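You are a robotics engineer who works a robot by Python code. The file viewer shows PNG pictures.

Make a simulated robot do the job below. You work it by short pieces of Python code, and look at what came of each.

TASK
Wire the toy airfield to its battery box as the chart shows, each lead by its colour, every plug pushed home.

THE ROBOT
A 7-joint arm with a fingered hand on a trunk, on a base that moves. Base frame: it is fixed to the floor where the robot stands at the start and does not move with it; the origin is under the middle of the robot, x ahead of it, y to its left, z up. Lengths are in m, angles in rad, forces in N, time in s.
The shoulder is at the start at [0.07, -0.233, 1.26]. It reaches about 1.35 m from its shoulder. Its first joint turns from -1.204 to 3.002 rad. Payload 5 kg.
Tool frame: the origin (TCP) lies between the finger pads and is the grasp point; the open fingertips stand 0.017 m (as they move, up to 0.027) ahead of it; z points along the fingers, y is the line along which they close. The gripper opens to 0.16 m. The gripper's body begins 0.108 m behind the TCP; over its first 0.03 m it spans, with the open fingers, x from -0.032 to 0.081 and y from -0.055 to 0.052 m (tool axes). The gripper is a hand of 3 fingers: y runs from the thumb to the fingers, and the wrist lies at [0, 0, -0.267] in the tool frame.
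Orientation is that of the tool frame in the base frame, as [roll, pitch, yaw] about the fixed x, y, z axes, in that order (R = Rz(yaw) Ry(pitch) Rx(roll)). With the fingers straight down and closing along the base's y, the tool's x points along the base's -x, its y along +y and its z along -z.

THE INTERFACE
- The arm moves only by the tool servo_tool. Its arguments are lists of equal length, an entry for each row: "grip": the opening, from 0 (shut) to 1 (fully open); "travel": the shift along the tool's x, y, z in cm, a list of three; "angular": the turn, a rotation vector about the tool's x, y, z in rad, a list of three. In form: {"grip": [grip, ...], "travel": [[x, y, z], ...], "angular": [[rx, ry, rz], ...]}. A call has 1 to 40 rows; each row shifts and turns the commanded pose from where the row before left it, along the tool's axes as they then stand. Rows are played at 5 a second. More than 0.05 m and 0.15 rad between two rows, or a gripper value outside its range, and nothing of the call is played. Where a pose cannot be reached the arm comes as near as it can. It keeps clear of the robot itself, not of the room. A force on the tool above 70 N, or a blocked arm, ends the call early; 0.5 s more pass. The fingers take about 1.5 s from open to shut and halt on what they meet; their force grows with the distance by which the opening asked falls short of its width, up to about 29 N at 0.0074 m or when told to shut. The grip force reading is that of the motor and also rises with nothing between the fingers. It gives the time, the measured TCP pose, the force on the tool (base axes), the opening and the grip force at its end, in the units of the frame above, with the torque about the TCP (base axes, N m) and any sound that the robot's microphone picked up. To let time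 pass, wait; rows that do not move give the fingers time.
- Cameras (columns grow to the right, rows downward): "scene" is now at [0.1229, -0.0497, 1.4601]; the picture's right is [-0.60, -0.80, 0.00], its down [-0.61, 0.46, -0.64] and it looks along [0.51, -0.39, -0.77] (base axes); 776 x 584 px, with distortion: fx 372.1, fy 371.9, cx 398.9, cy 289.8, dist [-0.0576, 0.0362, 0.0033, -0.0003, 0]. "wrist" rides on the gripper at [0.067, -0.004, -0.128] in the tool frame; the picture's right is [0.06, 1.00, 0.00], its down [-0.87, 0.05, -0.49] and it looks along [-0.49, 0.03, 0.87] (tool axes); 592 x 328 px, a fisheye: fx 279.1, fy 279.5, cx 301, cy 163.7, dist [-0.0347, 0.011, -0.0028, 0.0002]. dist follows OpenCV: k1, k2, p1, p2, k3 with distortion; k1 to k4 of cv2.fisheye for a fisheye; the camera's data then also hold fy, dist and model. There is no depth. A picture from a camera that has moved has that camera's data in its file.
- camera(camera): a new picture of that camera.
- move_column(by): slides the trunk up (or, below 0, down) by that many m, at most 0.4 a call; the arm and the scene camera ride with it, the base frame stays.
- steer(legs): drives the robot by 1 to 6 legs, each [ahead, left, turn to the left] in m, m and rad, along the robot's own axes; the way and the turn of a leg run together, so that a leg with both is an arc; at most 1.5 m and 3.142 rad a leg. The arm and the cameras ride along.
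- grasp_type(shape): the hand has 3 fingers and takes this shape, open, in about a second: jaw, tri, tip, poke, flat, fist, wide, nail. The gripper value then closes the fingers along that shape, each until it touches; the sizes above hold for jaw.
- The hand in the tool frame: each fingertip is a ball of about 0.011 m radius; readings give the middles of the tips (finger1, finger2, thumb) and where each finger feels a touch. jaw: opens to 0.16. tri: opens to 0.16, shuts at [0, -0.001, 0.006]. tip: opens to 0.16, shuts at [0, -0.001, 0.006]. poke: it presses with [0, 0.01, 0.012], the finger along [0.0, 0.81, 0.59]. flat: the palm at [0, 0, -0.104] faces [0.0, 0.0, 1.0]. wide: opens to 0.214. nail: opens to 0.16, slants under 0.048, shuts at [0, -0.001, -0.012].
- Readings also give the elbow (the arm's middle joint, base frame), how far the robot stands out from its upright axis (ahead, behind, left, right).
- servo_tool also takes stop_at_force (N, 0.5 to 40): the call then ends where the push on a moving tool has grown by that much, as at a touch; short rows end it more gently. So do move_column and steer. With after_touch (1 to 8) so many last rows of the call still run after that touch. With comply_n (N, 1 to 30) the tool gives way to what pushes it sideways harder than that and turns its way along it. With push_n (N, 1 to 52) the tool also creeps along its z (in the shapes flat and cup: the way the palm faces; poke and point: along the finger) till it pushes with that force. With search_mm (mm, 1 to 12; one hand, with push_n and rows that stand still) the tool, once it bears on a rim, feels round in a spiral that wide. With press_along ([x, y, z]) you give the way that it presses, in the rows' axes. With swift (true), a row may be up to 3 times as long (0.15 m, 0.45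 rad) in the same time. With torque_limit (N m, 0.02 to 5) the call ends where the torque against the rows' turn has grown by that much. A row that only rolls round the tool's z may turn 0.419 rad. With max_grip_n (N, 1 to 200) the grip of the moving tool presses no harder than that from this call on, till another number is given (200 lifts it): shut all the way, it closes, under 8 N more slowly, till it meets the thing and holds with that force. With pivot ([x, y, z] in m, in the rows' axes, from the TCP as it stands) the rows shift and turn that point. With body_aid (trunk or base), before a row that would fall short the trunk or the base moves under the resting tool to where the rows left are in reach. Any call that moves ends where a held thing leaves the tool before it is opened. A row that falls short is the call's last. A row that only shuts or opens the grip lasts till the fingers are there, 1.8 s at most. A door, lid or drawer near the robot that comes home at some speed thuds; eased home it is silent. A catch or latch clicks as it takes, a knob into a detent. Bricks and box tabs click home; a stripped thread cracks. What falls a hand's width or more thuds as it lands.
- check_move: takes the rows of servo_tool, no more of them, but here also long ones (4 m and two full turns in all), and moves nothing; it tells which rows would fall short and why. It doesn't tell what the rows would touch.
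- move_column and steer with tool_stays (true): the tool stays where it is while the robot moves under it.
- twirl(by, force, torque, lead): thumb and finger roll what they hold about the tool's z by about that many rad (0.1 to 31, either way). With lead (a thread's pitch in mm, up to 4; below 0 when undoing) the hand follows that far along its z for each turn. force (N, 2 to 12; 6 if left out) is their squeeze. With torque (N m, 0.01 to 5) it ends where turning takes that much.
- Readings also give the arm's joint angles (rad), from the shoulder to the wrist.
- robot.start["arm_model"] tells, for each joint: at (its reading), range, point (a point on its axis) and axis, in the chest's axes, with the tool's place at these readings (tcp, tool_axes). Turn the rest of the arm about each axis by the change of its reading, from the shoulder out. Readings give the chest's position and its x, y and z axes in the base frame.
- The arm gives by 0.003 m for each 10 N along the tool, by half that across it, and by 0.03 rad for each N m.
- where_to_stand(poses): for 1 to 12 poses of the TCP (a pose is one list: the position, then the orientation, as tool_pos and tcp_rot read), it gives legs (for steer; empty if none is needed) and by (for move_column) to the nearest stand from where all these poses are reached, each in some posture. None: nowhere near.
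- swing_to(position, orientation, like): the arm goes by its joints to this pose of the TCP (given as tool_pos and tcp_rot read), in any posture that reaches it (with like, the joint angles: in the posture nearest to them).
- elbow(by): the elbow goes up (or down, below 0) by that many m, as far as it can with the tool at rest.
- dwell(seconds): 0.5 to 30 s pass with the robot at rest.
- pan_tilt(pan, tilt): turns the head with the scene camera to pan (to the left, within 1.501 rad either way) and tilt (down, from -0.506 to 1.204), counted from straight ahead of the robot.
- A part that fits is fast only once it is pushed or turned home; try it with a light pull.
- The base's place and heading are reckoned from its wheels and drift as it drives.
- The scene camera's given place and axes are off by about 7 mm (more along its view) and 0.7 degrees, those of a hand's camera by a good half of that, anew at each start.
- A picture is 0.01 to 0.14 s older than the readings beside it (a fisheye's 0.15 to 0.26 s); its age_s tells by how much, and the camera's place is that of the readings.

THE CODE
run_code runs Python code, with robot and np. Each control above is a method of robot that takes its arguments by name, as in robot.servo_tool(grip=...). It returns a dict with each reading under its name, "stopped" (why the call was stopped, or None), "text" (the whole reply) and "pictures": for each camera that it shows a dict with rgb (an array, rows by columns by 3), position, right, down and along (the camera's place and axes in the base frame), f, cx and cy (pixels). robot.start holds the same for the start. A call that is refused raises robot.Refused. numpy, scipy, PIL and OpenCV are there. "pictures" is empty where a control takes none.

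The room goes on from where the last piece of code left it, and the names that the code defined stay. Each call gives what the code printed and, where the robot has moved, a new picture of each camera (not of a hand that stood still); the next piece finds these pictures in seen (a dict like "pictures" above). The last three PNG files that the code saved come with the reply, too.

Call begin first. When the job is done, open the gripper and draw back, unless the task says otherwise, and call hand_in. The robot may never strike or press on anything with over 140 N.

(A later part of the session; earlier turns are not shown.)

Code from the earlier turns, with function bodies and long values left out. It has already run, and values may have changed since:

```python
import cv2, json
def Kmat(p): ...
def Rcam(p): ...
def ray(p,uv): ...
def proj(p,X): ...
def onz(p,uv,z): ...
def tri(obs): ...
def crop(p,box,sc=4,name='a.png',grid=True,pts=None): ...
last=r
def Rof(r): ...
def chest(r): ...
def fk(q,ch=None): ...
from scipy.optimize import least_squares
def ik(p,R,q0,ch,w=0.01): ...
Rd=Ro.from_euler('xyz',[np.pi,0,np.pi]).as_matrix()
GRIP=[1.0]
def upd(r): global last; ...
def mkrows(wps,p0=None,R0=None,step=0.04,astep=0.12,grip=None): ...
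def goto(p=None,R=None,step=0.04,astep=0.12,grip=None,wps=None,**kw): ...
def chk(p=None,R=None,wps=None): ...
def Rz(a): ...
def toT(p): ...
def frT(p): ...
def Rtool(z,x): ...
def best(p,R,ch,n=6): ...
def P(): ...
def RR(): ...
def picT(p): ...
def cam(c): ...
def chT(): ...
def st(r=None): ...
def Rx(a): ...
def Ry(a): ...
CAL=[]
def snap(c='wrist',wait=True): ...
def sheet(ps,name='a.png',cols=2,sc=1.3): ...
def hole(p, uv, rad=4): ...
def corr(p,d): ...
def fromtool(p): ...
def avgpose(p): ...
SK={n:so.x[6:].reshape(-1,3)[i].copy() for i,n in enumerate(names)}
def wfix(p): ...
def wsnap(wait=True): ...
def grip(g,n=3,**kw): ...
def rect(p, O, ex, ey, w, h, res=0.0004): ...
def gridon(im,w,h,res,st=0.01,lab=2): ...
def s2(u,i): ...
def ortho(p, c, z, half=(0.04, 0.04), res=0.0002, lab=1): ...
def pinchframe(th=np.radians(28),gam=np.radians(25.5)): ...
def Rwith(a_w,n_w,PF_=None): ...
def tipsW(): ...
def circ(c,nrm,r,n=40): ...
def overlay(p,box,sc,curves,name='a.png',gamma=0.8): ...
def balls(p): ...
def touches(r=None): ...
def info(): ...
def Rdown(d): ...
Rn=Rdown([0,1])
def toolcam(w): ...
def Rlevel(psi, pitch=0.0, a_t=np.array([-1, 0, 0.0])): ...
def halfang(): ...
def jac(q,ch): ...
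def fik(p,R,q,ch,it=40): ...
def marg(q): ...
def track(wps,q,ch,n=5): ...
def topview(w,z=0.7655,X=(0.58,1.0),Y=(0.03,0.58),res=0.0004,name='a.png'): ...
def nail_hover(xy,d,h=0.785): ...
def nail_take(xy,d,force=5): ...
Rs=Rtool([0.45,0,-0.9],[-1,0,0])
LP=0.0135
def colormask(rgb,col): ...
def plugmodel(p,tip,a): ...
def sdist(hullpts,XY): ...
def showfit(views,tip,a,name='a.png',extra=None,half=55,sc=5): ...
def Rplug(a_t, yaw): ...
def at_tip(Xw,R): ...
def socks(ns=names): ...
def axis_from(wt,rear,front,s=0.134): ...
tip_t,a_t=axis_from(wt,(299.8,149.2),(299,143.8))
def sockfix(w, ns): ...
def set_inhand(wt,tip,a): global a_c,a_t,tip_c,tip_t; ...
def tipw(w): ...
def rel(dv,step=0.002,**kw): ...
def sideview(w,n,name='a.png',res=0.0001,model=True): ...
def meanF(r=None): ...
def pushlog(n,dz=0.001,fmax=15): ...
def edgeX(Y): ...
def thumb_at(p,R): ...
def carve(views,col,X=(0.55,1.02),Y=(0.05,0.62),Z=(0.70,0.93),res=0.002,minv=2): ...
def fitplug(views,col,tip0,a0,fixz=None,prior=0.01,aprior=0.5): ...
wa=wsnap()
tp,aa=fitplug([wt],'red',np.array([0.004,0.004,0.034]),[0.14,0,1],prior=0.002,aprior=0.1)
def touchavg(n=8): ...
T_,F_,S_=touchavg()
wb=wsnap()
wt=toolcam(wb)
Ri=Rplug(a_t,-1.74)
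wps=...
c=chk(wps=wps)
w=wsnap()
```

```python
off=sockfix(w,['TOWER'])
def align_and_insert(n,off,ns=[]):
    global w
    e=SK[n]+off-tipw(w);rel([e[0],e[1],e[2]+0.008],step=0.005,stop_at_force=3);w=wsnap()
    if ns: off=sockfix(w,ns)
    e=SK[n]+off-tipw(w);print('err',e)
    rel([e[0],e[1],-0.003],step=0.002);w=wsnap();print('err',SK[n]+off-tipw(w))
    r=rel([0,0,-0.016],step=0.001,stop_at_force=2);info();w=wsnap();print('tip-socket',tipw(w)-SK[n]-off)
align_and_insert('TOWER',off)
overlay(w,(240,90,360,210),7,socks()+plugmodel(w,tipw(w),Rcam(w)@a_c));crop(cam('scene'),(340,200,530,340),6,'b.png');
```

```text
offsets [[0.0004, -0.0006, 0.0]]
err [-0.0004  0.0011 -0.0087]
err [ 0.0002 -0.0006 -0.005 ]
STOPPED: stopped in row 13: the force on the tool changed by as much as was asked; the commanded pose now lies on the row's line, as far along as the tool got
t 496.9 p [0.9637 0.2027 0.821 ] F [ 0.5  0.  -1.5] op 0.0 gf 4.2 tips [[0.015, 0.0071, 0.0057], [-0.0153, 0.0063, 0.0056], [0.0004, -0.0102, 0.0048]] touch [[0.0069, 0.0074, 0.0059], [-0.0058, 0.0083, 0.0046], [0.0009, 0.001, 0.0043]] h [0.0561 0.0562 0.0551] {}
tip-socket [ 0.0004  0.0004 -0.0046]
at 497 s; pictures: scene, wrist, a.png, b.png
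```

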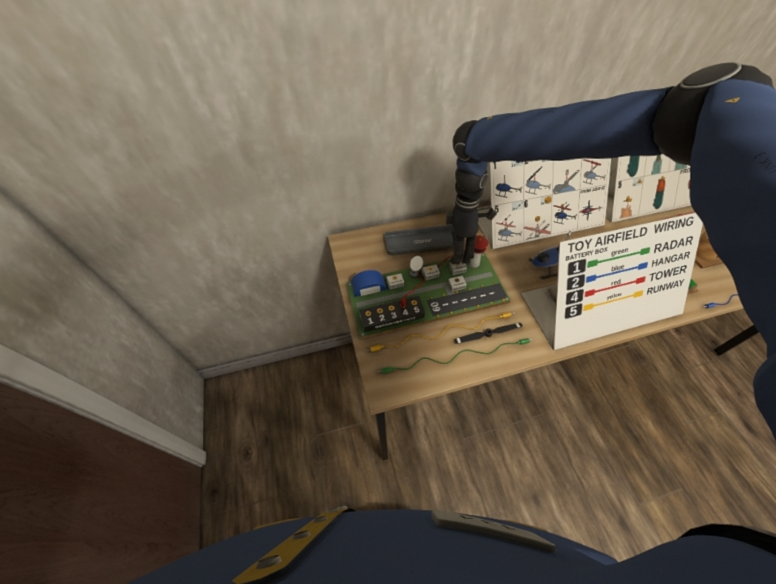

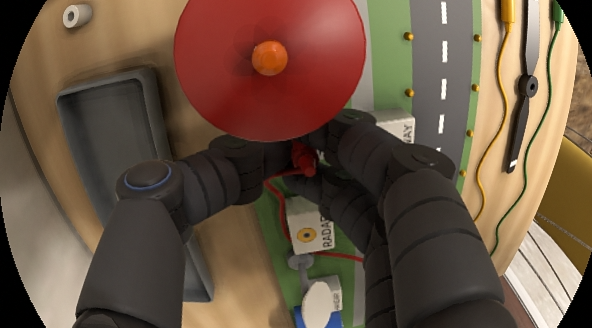

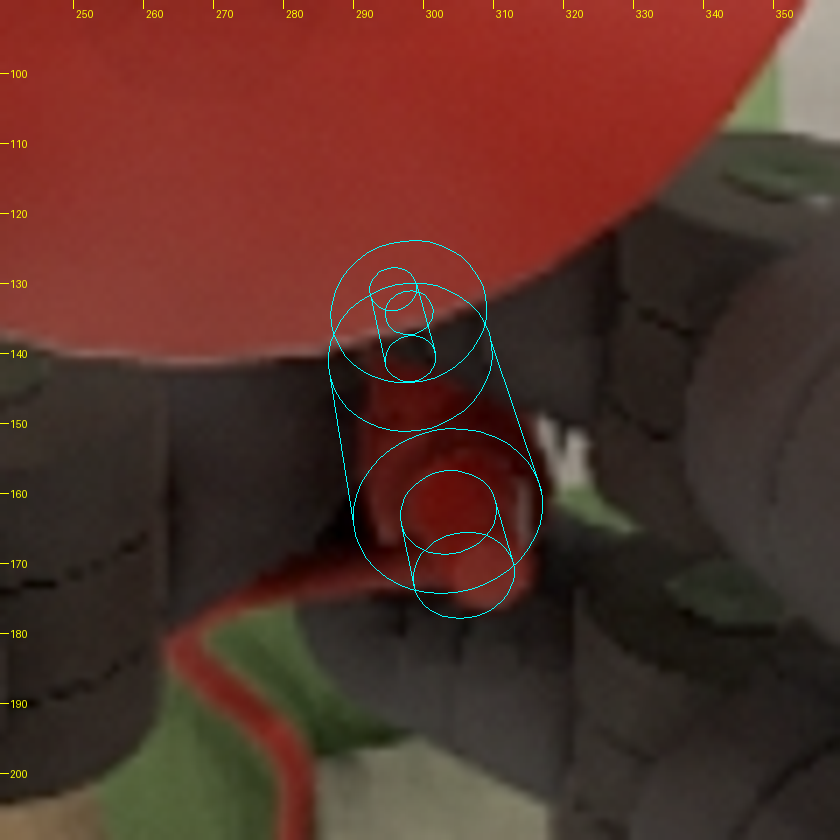

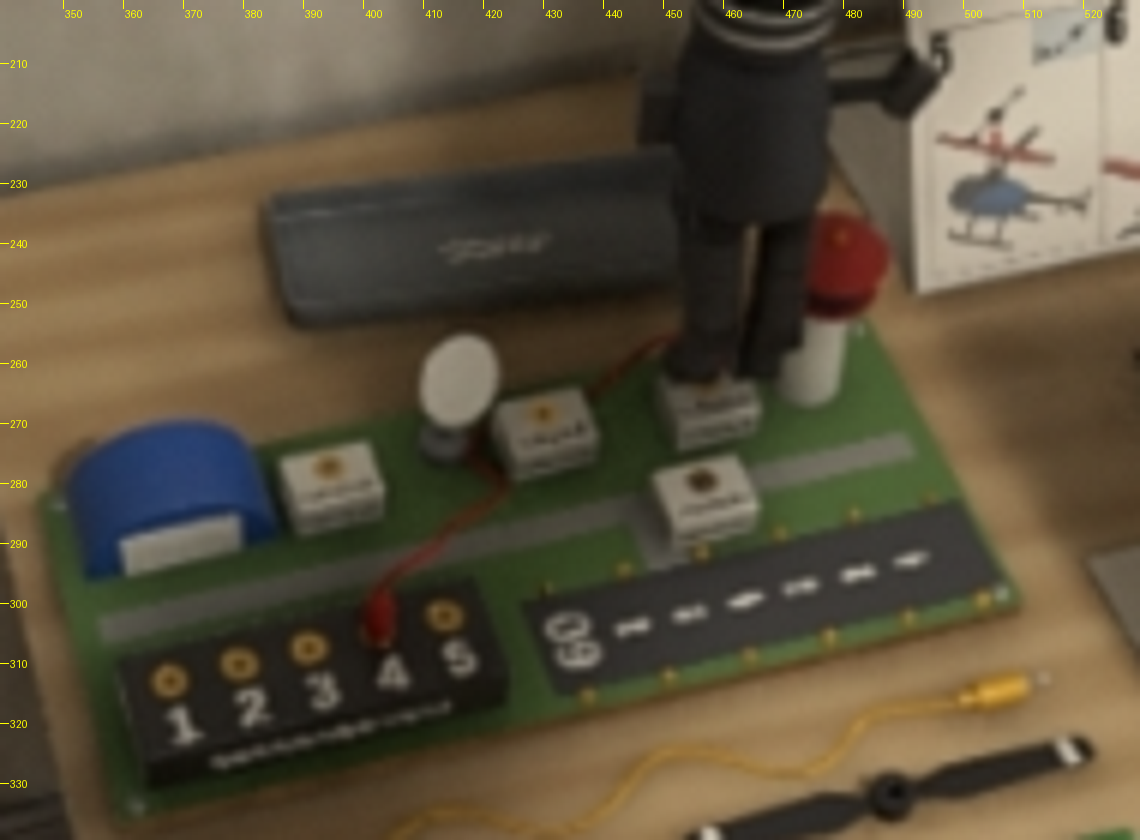

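```python
pushlog(6,fmax=2.2);w=wsnap();print('tip-socket',tipw(w)-SK['TOWER']-off)
overlay(w,(260,120,340,200),9,plugmodel(w,tipw(w),Rcam(w)@a_c),gamma=0.6);
```

```text
0 z 0.8208 F [ 0.2 -0.3  0.9] gf 4.0 [[0.0059, 0.007, 0.0062], [-0.0055, 0.0074, 0.0049], [0.0011, 0.0012, 0.0051]] []
1 z 0.8189 F [ 0.2 -0.3  2.4] gf 4.7 [[0.0073, 0.0069, 0.0054], [-0.0056, 0.0081, 0.0043], [0.0012, 0.0011, 0.0048]] []
tip-socket [ 0.0001  0.0003 -0.0059]
at 500 s; pictures: scene, wrist, a.png
```

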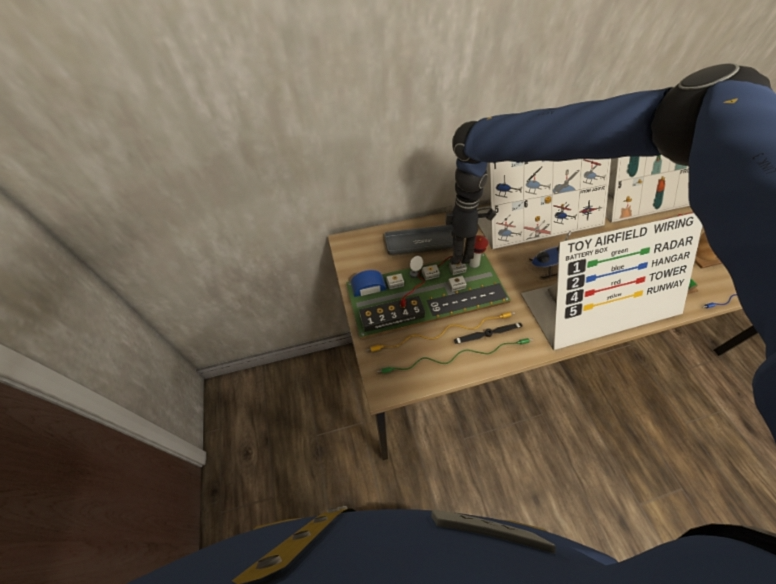

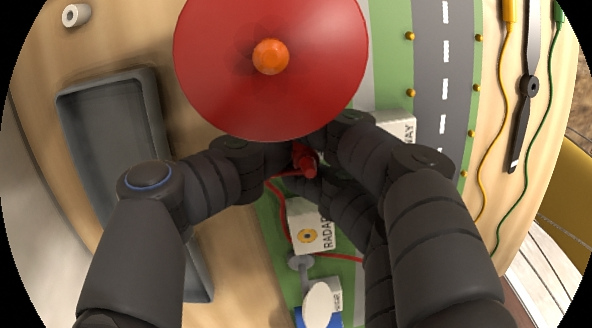

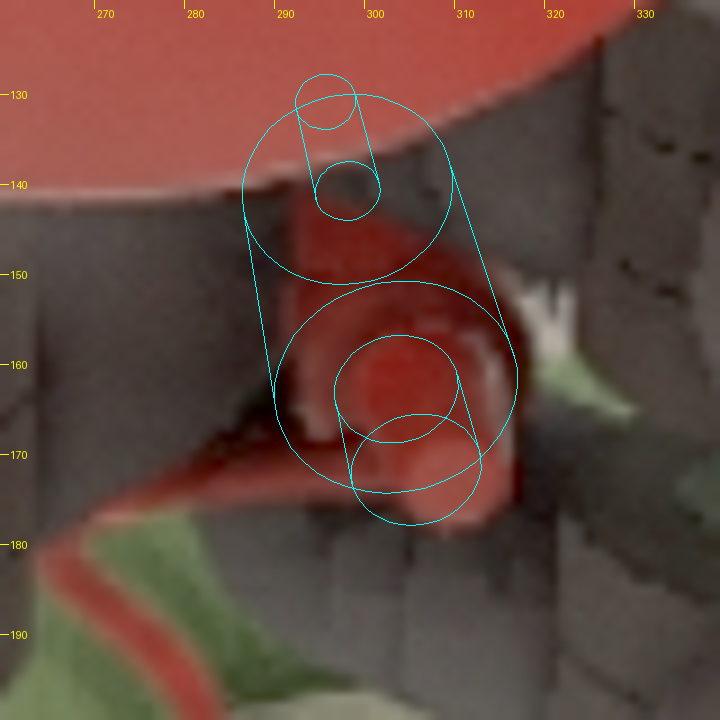

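```python
pushlog(1,fmax=4);w_low=wsnap()
grip(0.08,n=3);grip(0.2,n=3);info();w1=wsnap()
rel([0,0,0.03],step=0.006,stop_at_force=3);w2=wsnap();info()
def rimfit(views):
    pts=[]
    for p in views:
        m=(colormask(p['rgb'],'red')>0.5).astype(np.uint8);m=cv2.morphologyEx(m,cv2.MORPH_OPEN,np.ones((21,21),np.uint8))
        cs,_=cv2.findContours(m,cv2.RETR_EXTERNAL,cv2.CHAIN_APPROX_NONE);c=cv2.convexHull(max(cs,key=cv2.contourArea))[:,0];pts.append(c[c[:,1]>3].astype(float))
    def f(x): return np.concatenate([np.linalg.norm(onz(p,c,x[2])[:,:2]-x[:2],axis=1)-x[3] for p,c in zip(views,pts)])*1000
    return least_squares(f,[0.966,0.15,0.86,0.025],loss='soft_l1',f_scale=0.3).x
print(rimfit([w1,w2]))
tp,aa=fitplug([w1],'red',SK['TOWER']+[0,0,-0.006],[0,0,-1],prior=0.001,aprior=0.05);print(tp-SK['TOWER'],aa)
showfit([w1,w2],tp,aa,half=70)
```

```text
0 z 0.8190 F [1.  0.  2.8] gf 5.1 [[0.007, 0.0071, 0.0046], [-0.006, 0.0083, 0.0046], [0.0013, 0.001, 0.0052]] []
t 503.7 p [0.9624 0.2031 0.8171] F [-0.   0.5  0.4] op 0.0321 gf 0.0 tips [[0.0146, 0.0251, 0.0053], [-0.0151, 0.0261, 0.0065], [0.0012, -0.0275, 0.0053]] touch None h [0.0546 0.0536 0.0488] {}
t 506.4 p [0.9636 0.2021 0.8481] F [ 1.1 -0.7 -0.2] op 0.0321 gf 0.0 tips [[0.0146, 0.0251, 0.0053], [-0.0151, 0.0261, 0.0065], [0.0012, -0.0275, 0.0053]] touch None h [0.0856 0.0846 0.0798] {}
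[0.966  0.1467 0.8608 0.0276]
[ 0.0003 -0.0239 -0.0016] [-0.0825 -0.4189 -0.9043]
at 506 s; pictures: scene, wrist, a.png
```

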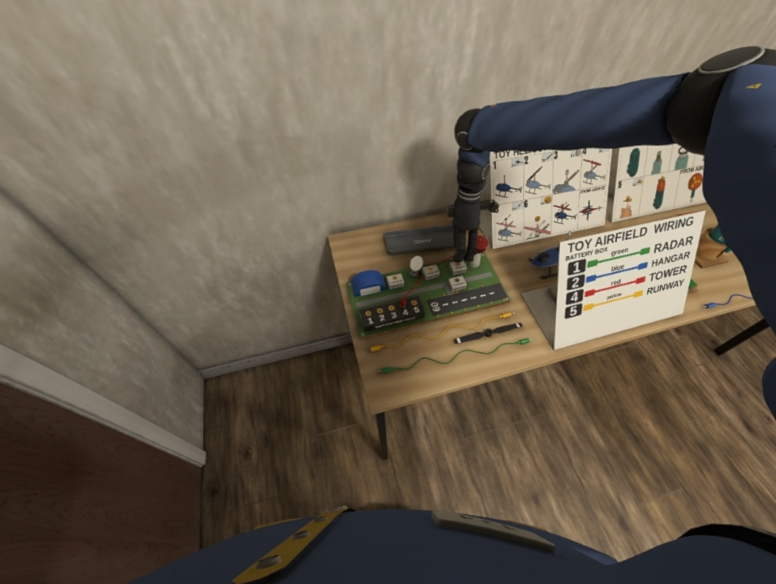

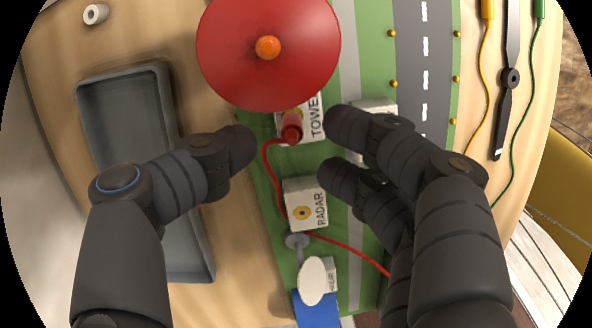

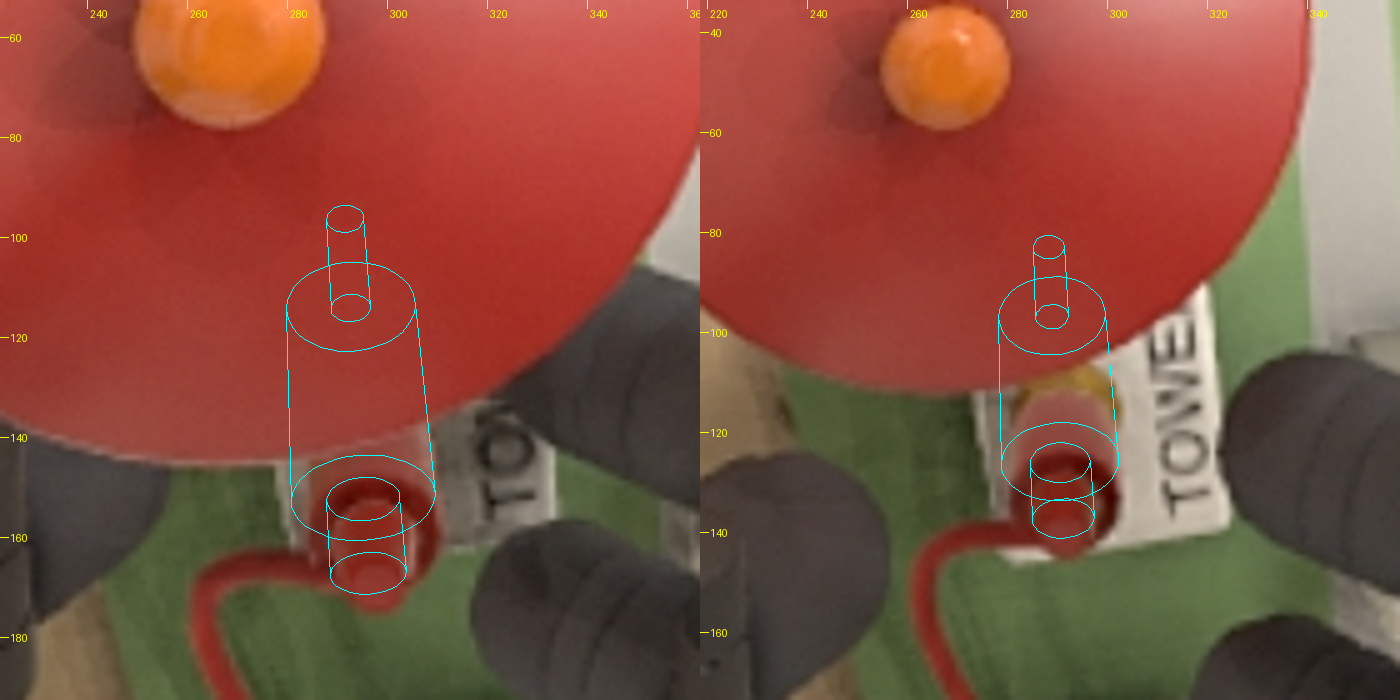

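```python
print(tri([(w1,(297,168.5)),(w2,(291.5,139.5))]),onz(w1,(297,168.5),0.832),onz(w2,(291.5,139.5),0.832))
top=(onz(w1,(297,168.5),0.832)+onz(w2,(291.5,139.5),0.832))/2
def Rvert(yaw): return Rtool([0,0,-1],[np.cos(yaw),np.sin(yaw),0])
def push_home(neck,R,NK=NK,n=16):
    goto(neck+[0,0,0.006]-R@NK,R,step=0.004,astep=0.04,stop_at_force=3);info()
    goto(neck-R@NK,R,step=0.003,stop_at_force=3);grip(0.06,max_grip_n=10)
    grip(0.0,n=5,max_grip_n=10);info();print(meanF())
def pushlog(n,dz=0.001,fmax=15,after=2):
    k=None
    for i in range(n):
        R=RR();tv=(R.T@np.array([0,0,-dz])*100).tolist()
        r=upd(robot.servo_tool(grip=[GRIP[0]]*4,travel=[tv,[0,0,0],[0,0,0],[0,0,0]],angular=[[0,0,0]]*4))
        F=meanF(r)
        ex=[l for l in r['text'].split('\n') if 'heard' in l]
        print(i,'z %.4f'%P()[2],'F',F,'gf',r['gripper_force'],r.get('touch'),ex)
        if ex and k is None: k=i
        if np.linalg.norm(F)>fmax or r['stopped'] or (k is not None and i>=k+after): break
push_home(top-[0,0,0.0003],Rvert(-1.78))
w=wsnap();overlay(w,(240,100,360,210),7,[],gamma=0.6);
```

```text
(array([0.9606, 0.2042, 0.828 ]), [array([-0.3,  0.1]), array([ 0.3, -0.1])]) [0.9606 0.2017 0.832 ] [0.9609 0.2023 0.832 ]
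t 507.5 p [0.9604 0.1947 0.8425] F [-0.2 -0.5  0. ] op 0.0326 gf 0.1 tips [[0.0146, 0.0251, 0.0053], [-0.0153, 0.0264, 0.0059], [0.0012, -0.0275, 0.0053]] touch None h [0.0771 0.0764 0.0774] {}
STOPPED: stopped in row 3: the held thing left the tool; the commanded pose is now the measured one
t 512.3 p [0.9607 0.1954 0.8374] F [0.3 0.  1.7] op 0.0013 gf 10.0 tips [[0.0141, 0.005, 0.0035], [-0.0152, 0.0126, 0.0073], [0.0001, -0.0106, 0.0039]] touch [None, [-0.0098, 0.0071, 0.0087], [-0.0036, -0.0029, 0.0077]] h [0.0739 0.0702 0.0734] {}
[-0.1  0.   0.3]
at 513 s; pictures: scene, wrist, a.png
```

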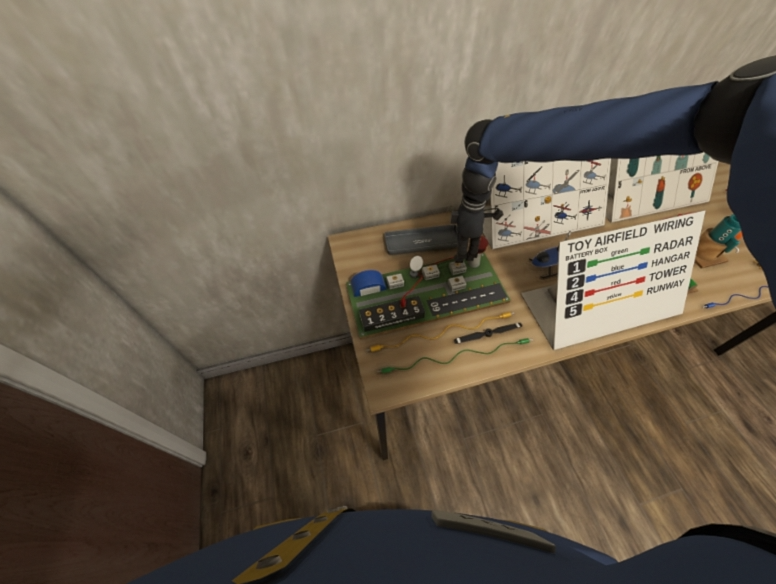

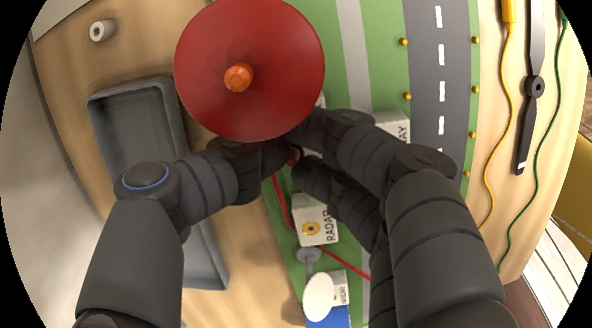

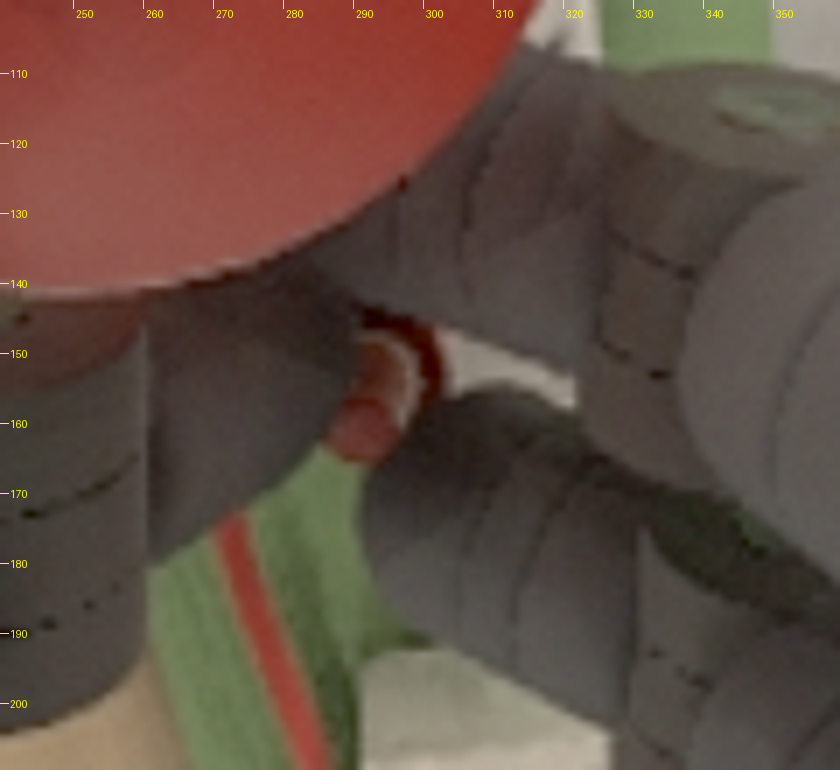

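```python
pushlog(20,fmax=24)
w=wsnap();overlay(w,(240,100,360,210),7,[],gamma=0.6);
```

```text
0 z 0.8373 F [ 0.  -0.1  1.6] gf 10.0 [None, [-0.01, 0.0067, 0.0085], [-0.0035, -0.0029, 0.0078]] []
1 z 0.8361 F [-0.2  0.3  3.1] gf 9.9 [None, [-0.0094, 0.0061, 0.009], [-0.0029, -0.0031, 0.0078]] []
2 z 0.8360 F [ 0.2 -0.1  5.1] gf 9.9 [None, [-0.0103, 0.0067, 0.0087], [-0.0033, -0.0024, 0.0072]] []
3 z 0.8355 F [0.  0.3 6.3] gf 9.4 [None, [-0.0097, 0.0075, 0.0081], [-0.0033, -0.0032, 0.0074]] []
4 z 0.8353 F [0.2 0.3 6.7] gf 10.1 [None, [-0.0097, 0.0075, 0.008], [-0.003, -0.0026, 0.0085]] []
5 z 0.8337 F [0.1 0.4 5.4] gf 10.0 [None, [-0.0094, 0.0069, 0.0085], [-0.0026, -0.0027, 0.0082]] []
6 z 0.8334 F [-0.3  1.1  6.4] gf 10.3 [None, [-0.0094, 0.0067, 0.0074], [-0.0033, -0.0033, 0.0079]] []
7 z 0.8333 F [-0.1  1.4  8.4] gf 9.4 [None, [-0.0093, 0.0069, 0.0076], [-0.0029, -0.0031, 0.0095]] []
8 z 0.8326 F [-1.   1.3 10.3] gf 10.1 [None, [-0.0098, 0.0067, 0.0079], [-0.0029, -0.0029, 0.008]] []
9 z 0.8330 F [-0.1  1.1 11.3] gf 9.9 [None, [-0.01, 0.007, 0.0084], [-0.0038, -0.0036, 0.0091]] []
10 z 0.8327 F [ 0.3  1.5 13.3] gf 9.4 [None, [-0.01, 0.0074, 0.0074], [-0.0026, -0.0025, 0.009]] []
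11 z 0.8323 F [ 0.3  1.3 15.2] gf 10.1 [None, [-0.0101, 0.0076, 0.0078], [-0.0031, -0.0027, 0.008]] []
12 z 0.8320 F [ 0.4  1.5 17.3] gf 10.2 [None, [-0.01, 0.0089, 0.008], [-0.0019, -0.0028, 0.0082]] []
13 z 0.8319 F [-0.1  1.1 17.9] gf 10.2 [None, [-0.0093, 0.0083, 0.0076], [-0.0017, -0.0027, 0.0089]] []
14 z 0.8315 F [ 0.7  1.6 19. ] gf 10.0 [None, [-0.0104, 0.0083, 0.0077], [-0.0025, -0.0022, 0.0084]] []
15 z 0.8309 F [ 0.1  1.7 21. ] gf 10.4 [None, [-0.0106, 0.0084, 0.0082], [-0.0018, -0.0027, 0.0084]] []
16 z 0.8296 F [ 0.1  1.4 19.9] gf 9.8 [None, [-0.0103, 0.0081, 0.0083], [-0.0015, -0.0017, 0.0081]] []
17 z 0.8277 F [-0.4  1.7 20.9] gf 10.0 [None, [-0.0098, 0.0095, 0.0084], [-0.0016, -0.0016, 0.0068]] []
18 z 0.8273 F [-0.5  2.9 21.4] gf 10.3 [None, [-0.0095, 0.0093, 0.0085], [-0.0023, -0.0003, 0.0079]] []
19 z 0.8240 F [-0.1  3.  17.3] gf 9.8 [None, [-0.0101, 0.0092, 0.0077], [-0.002, -0.0015, 0.0075]] ['heard: snap']
at 532 s; pictures: scene, wrist, a.png
```

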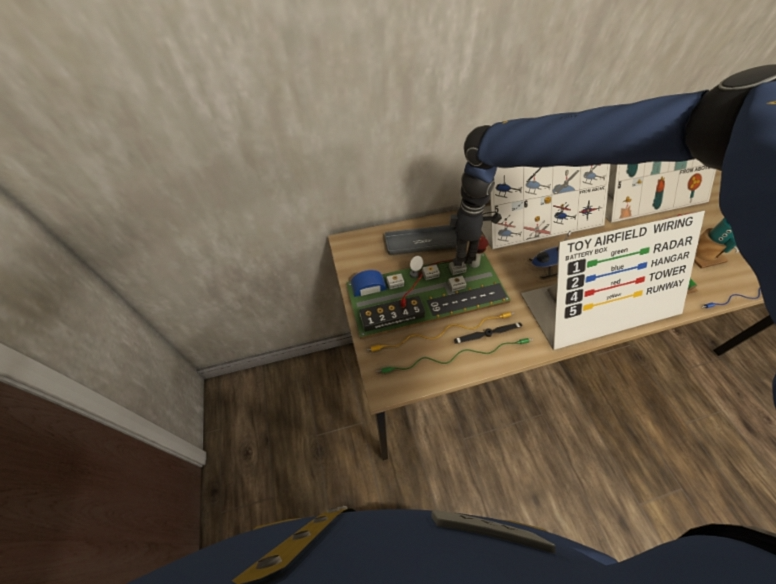

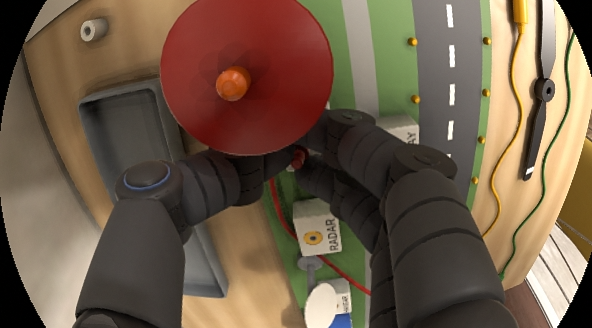

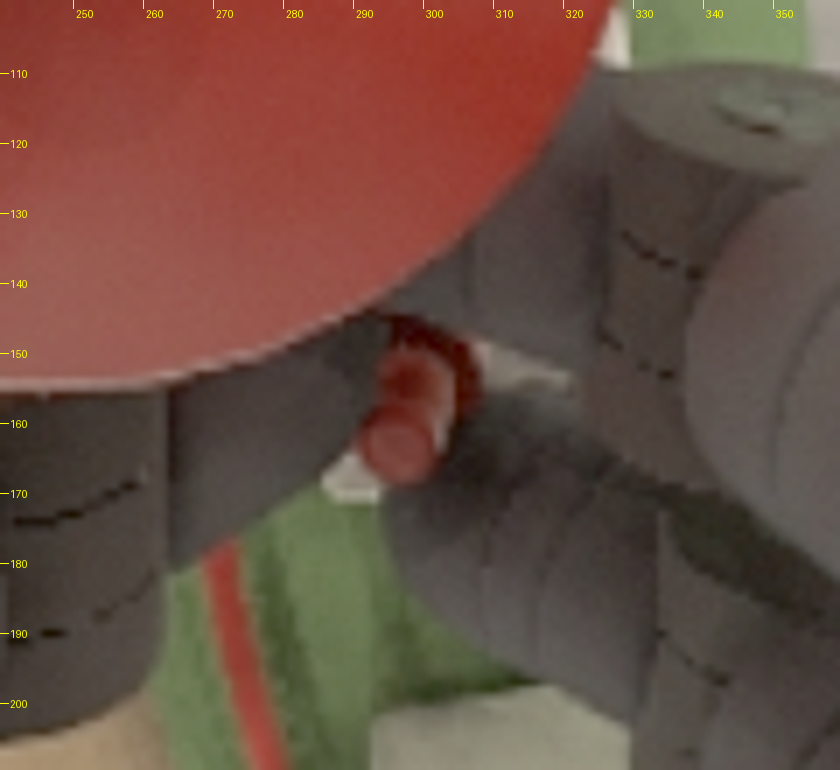

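```python
pushlog(1,fmax=24)
rel([0,0,0.007],step=0.0035);grip(0.2,n=3);info();w1=wsnap()
rel([0,0.008,0.012],step=0.005,stop_at_force=3);rel([0,0.01,0.08],step=0.015);grip(0.5,max_grip_n=200);w2=wsnap()
Rs2=Rtool([0.62,-0.15,-0.77],[-1,0.2,0])
wps=[([0.86,0.25,0.93],Rd),([0.85,0.26,0.87],Rs2),([0.875,0.262,0.83],Rs2)]
chk(wps=wps);goto(wps=wps,step=0.02);w3=wsnap()
sheet([sideview(w3,'TOWER')],'b.png',cols=1,sc=1.2);sheet([w1,w2])
```

```text
0 z 0.8238 F [-0.4  3.1 18.9] gf 10.1 [None, [-0.0104, 0.0083, 0.0084], [-0.0019, -0.0012, 0.0066]] []
t 535.8 p [0.9608 0.1981 0.8268] F [ 0.5  0.2 -0.4] op 0.0323 gf 0.2 tips [[0.0155, 0.0262, 0.0063], [-0.0145, 0.0272, 0.0067], [0.0006, -0.0277, 0.0052]] touch None h [0.0605 0.0603 0.0615] {}
every row is in reach
fingertips at the last pose, as now bent (base frame): [[0.927, -0.079, 0.814], [0.946, -0.092, 0.833], [0.876, -0.168, 0.828]]
at 546 s; pictures: scene, wrist, b.png, a.png
```

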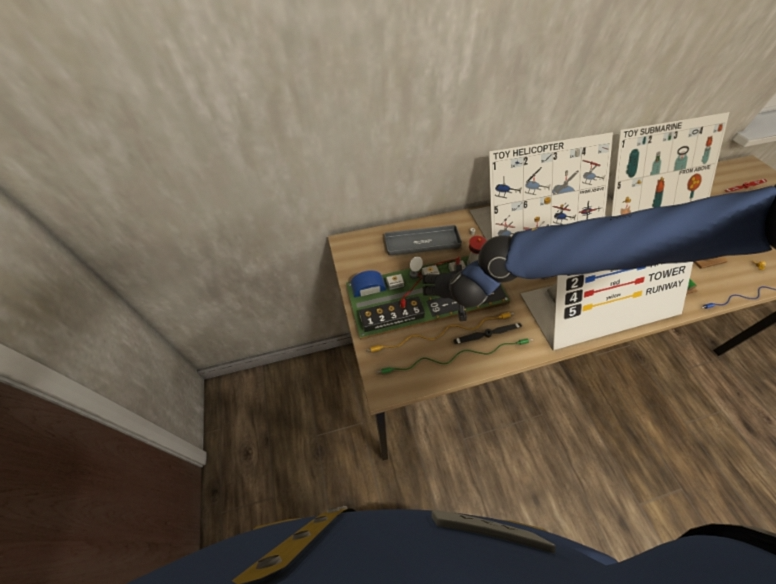

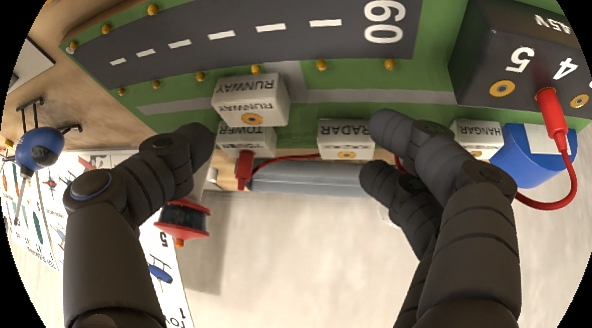

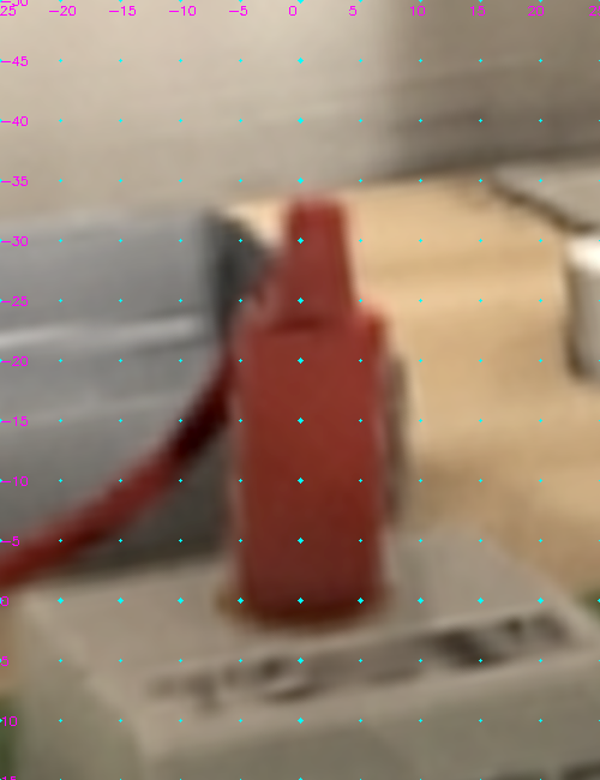

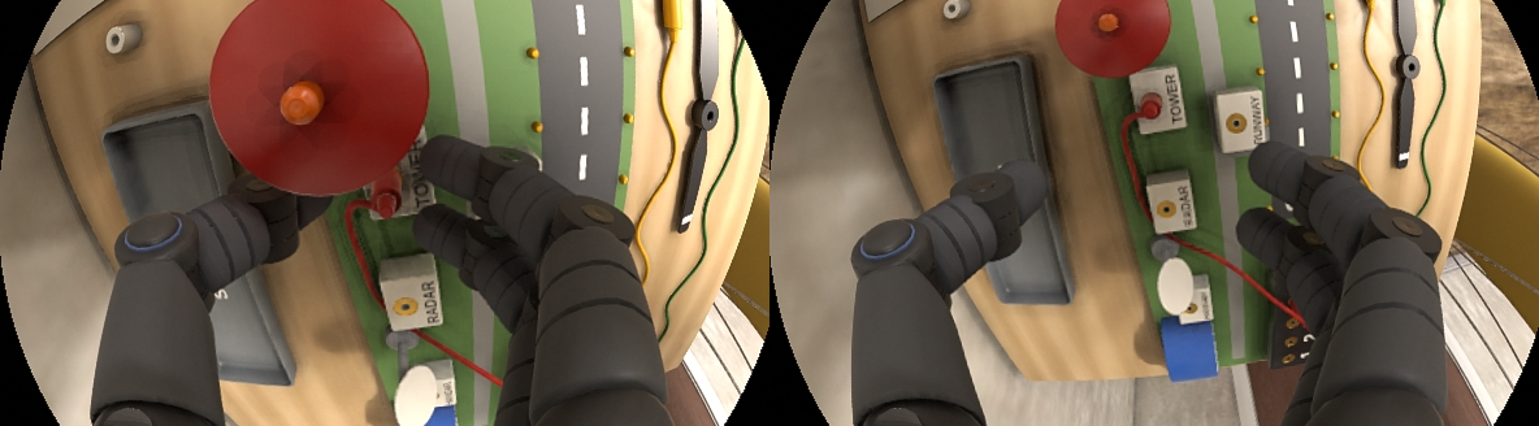

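```python
goto(wps=[([0.84,0.26,0.90],Rs2),([0.76,0.36,0.96],Rd)],step=0.03);grip(1.0);w0=wsnap();topview(w0,X=(0.58,1.02),Y=(0.05,0.58),res=0.0004,name='b.png')
goto([0.70,0.47,0.92],Rn,step=0.03)
w=nail_hover((0.694,0.479),(0,1))
tp,aa=fitplug([w],'green',[0.694,0.511,0.7665],[0,1,0],fixz=0.7665);print(tp,aa,'thumb at',tp-aa*(LP+0.018));showfit([w],tp,aa,half=80)
```

```text
[0.6925 0.5083 0.7665] [0.0133 0.9999 0.    ] thumb at [0.6921 0.4768 0.7665]
at 562 s; pictures: scene, wrist, b.png, a.png
```

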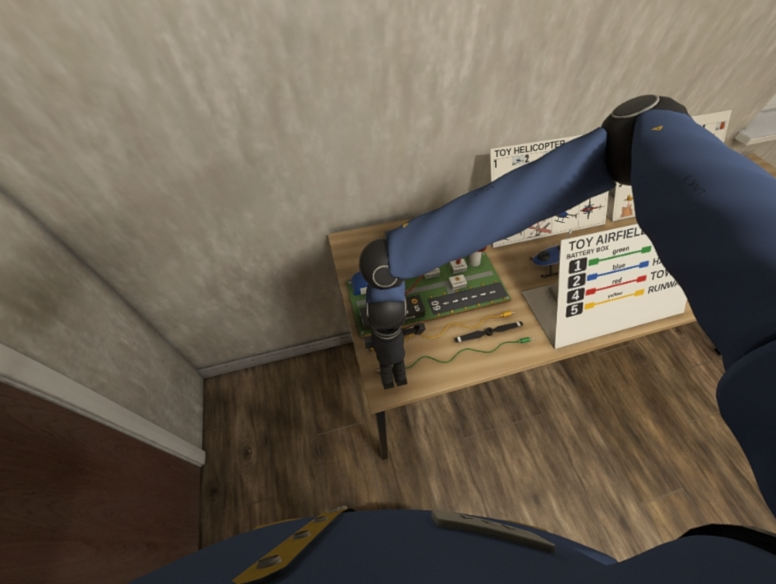

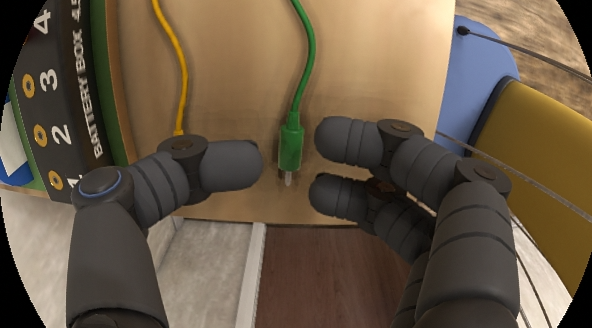

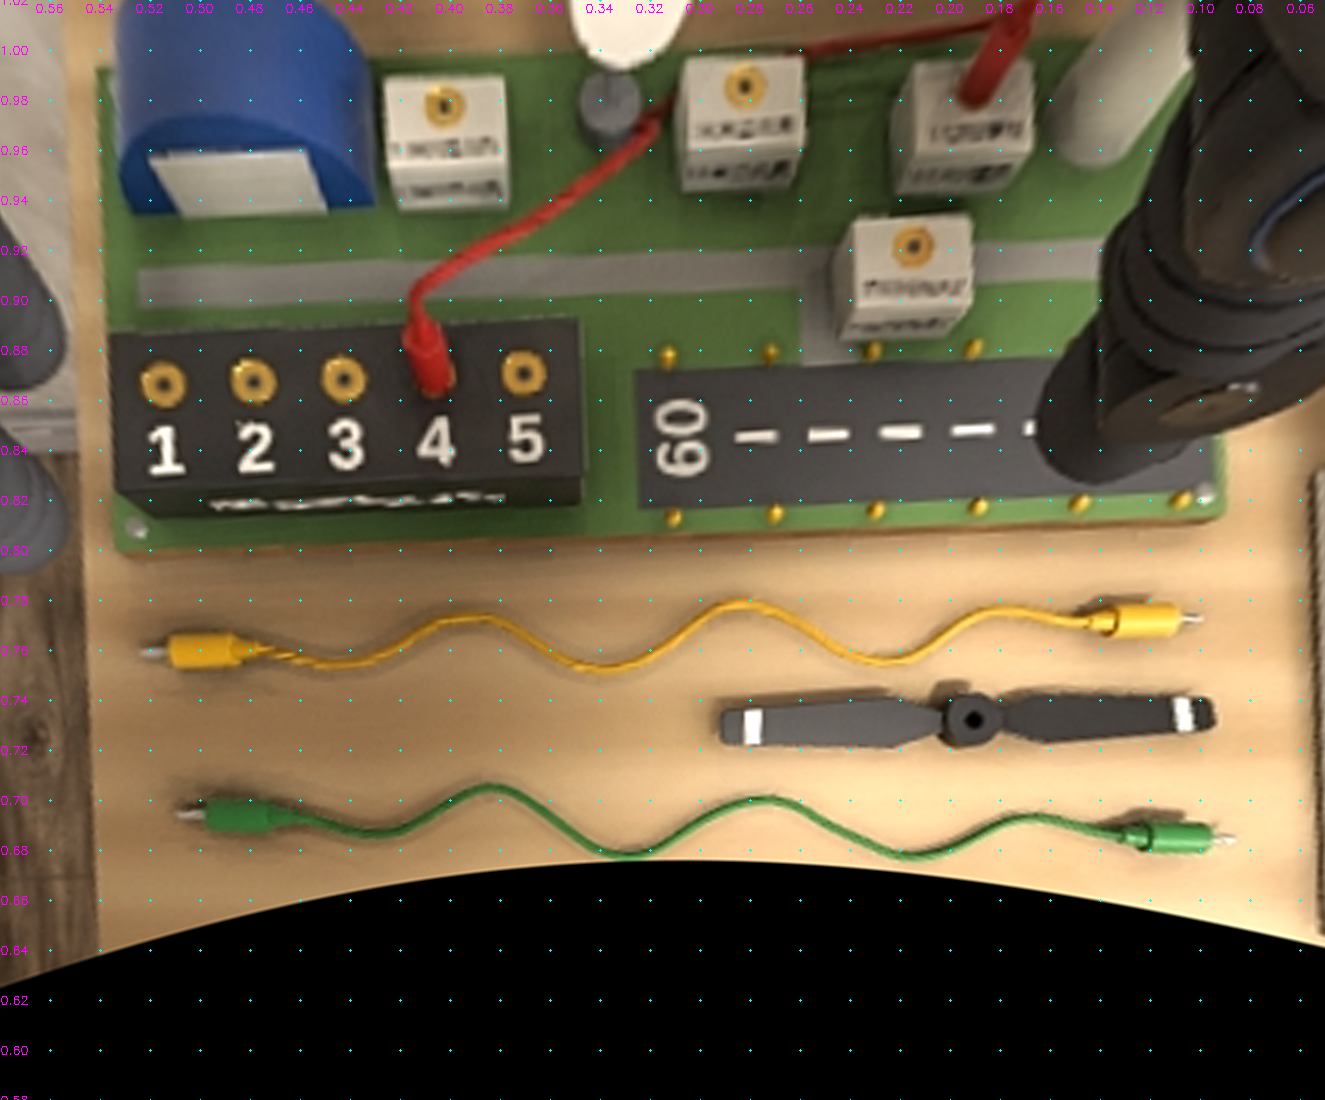

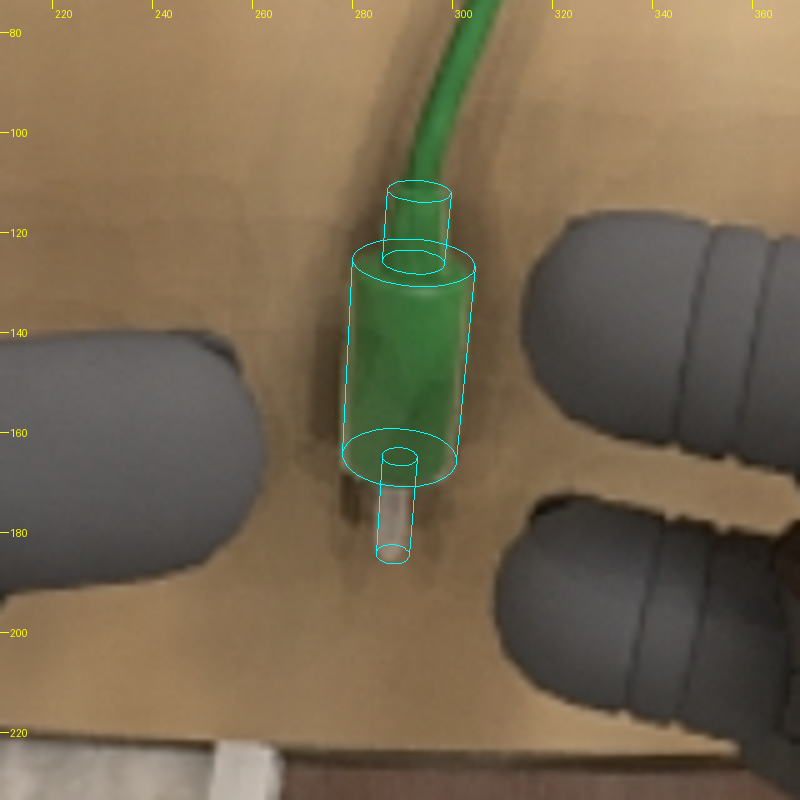

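```python
r=nail_take((0.692,0.4775),(0,1))
def held(): 
    t=last.get('touch');return bool(t) and t[2] is not None and (t[0] is not None or t[1] is not None)
if held() and not r['stopped']:
    goto([0.69,0.485,0.783],step=0.006)
    r=goto([0.675,0.590,0.783],step=0.008);info()
    r=goto([0.675,0.590,0.752],Rx(-0.25)@Rn,step=0.004,astep=0.04);info()
    grip(0.07,n=2);grip(0.16,n=2);w1=wsnap()
    goto(P()+[0,0.0,0.04],step=0.01);w2=wsnap()
    goto([0.675,0.60,0.84],Rn);upd(robot.grasp_type(shape='tip'));grip(0.35)
    goto(wps=[([0.67,0.60,0.85],Rs),([0.66,0.605,0.79],Rs)],step=0.02);w3=wsnap();sheet([w1,w2,w3])
```

```text
STOPPED: stopped in row 7: the force on the tool changed by as much as was asked; the commanded pose now lies on the row's line, as far along as the tool got
t 564.4 p [0.6932 0.4773 0.7587] F [-0.2 -0.3  1.2] op 0.0214 gf 0.0 tips [[0.0153, 0.0208, -0.012], [-0.0151, 0.0204, -0.0126], [0.0007, -0.0236, -0.0133]] touch [None, [-0.015, 0.0203, -0.0016], None] h [0.0107 0.0113 0.012 ] {}
t 566.1 p [0.693  0.4775 0.7584] F [-0.6  1.3  3.4] op 0.0069 gf 5.3 tips [[0.0154, 0.0113, -0.012], [-0.0146, 0.013, -0.0109], [0.0004, -0.0157, -0.0138]] touch [[0.0155, 0.0075, -0.0061], [-0.0147, 0.0067, -0.0072], [-0.0015, -0.0075, -0.0096]] h [0.0104 0.0093 0.0122] {}
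t 567.0 p [0.6933 0.477  0.7691] F [-0.   0.1 -0.8] op 0.0068 gf 5.1 tips [[0.0154, 0.0113, -0.012], [-0.0146, 0.013, -0.0109], [0.0004, -0.0157, -0.0138]] touch [[0.0139, 0.004, -0.0099], [-0.0145, 0.0046, -0.0099], [-0.0008, -0.0065, -0.0093]] h [0.0211 0.02   0.0229] {}
t 571.4 p [0.6738 0.5895 0.7826] F [ 0.9 -0.7 -0.6] op 0.0068 gf 4.9 tips [[0.0154, 0.0113, -0.012], [-0.0146, 0.013, -0.0109], [0.0004, -0.0157, -0.0138]] touch [[0.0143, 0.0036, -0.0092], [-0.0144, 0.0046, -0.0099], [-0.0011, -0.0071, -0.0102]] h [0.0346 0.0335 0.0364] {}
t 573.5 p [0.6752 0.5912 0.7537] F [ 0.2  0.2 -1. ] op 0.0068 gf 5.3 tips [[0.0154, 0.0113, -0.012], [-0.0146, 0.013, -0.0109], [0.0004, -0.0157, -0.0138]] touch [[0.0133, 0.004, -0.0099], [-0.0142, 0.0044, -0.0097], [-0.0008, -0.0065, -0.0094]] h [0.0091 0.0006 0.0072] {}
at 588 s; pictures: scene, wrist, a.png
```

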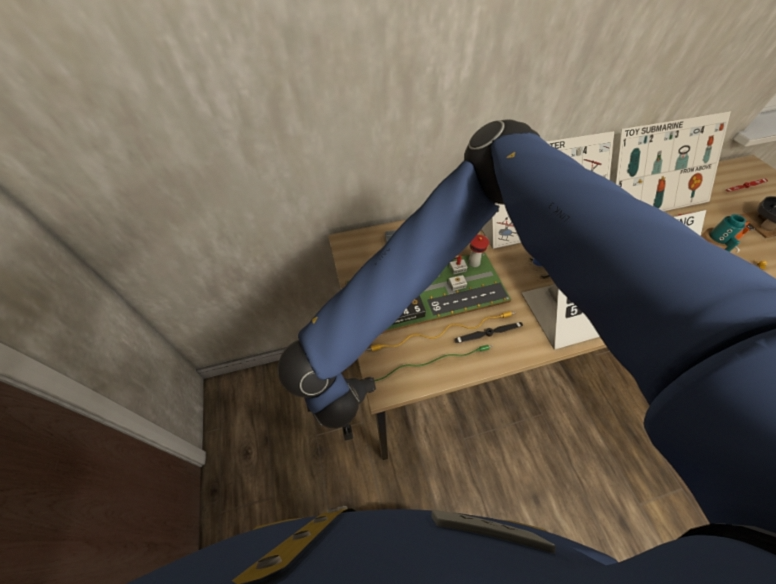

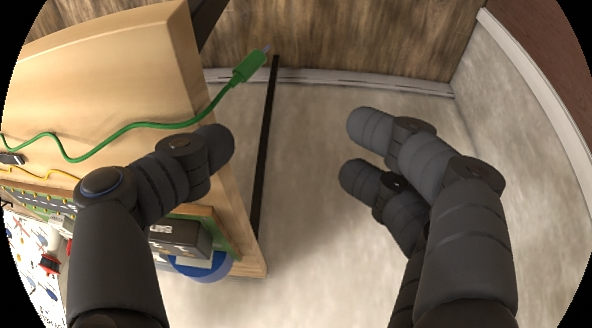

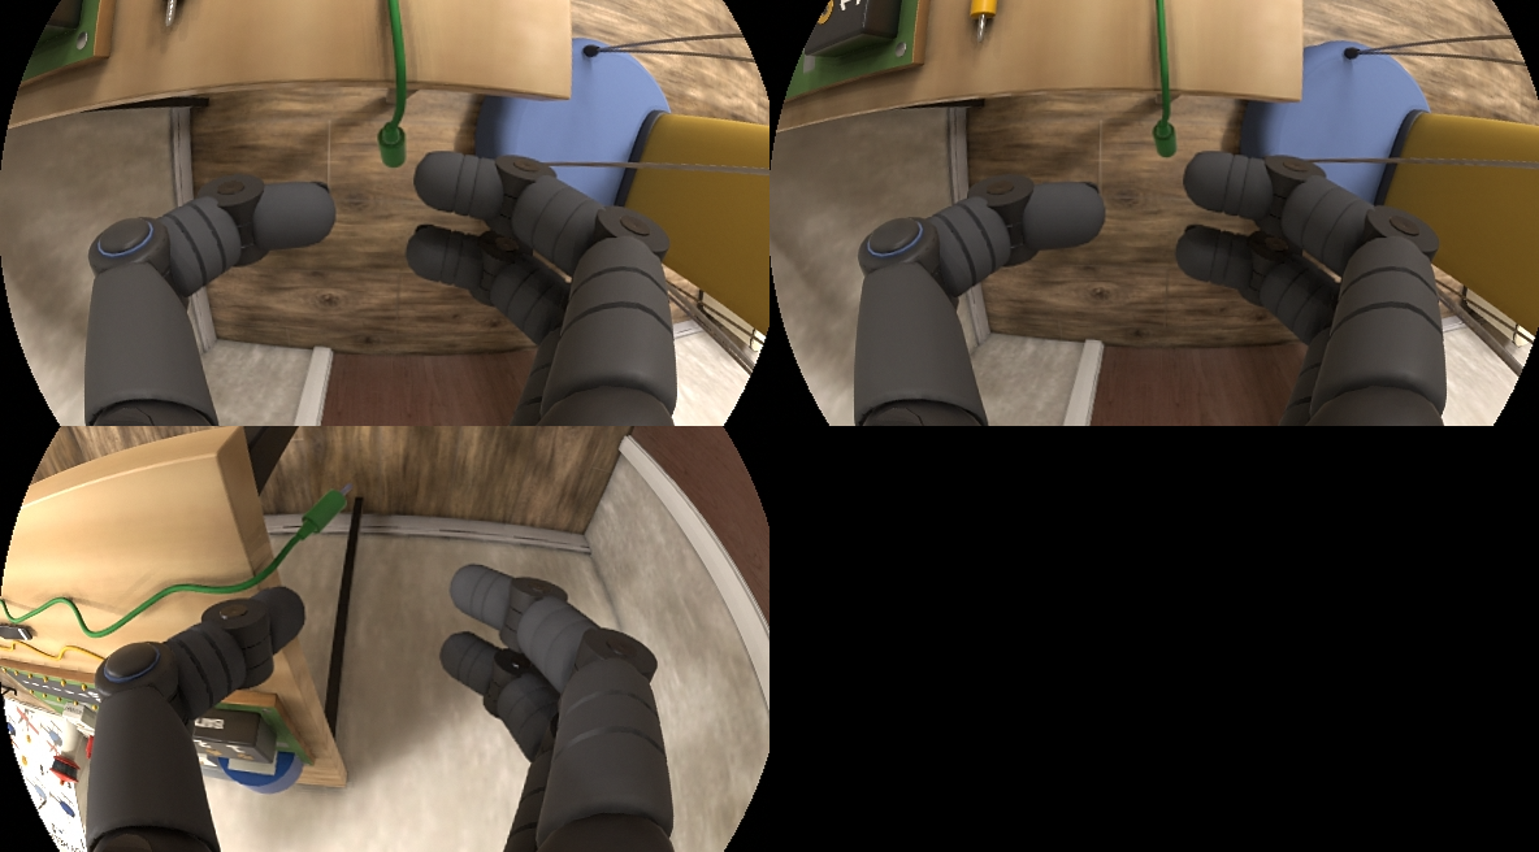

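```python
def edgeY(X): return 0.5455+(X-0.62)*0.039
X1,e=tri([(w1,(302,112)),(w3,(249,66))]);print(X1,e)
a0=np.array([0,.5,-.85]);tip,ap=fitplug([w1,w2,w3],'green',X1+a0*0.0255,a0);g=tip-ap*(LP+.0125);print(tip,ap,g,g[1]-edgeY(g[0]));showfit([w1,w2,w3],tip,ap)
```

```text
[0.6685 0.5738 0.7061] [array([ 0.1, -0.3]), array([0.3, 0.1])]
[0.6664 0.584  0.682 ] [-0.0565  0.3783 -0.9239] [0.6678 0.5741 0.706 ] 0.026760182786311093
at 588 s; pictures: a.png
```

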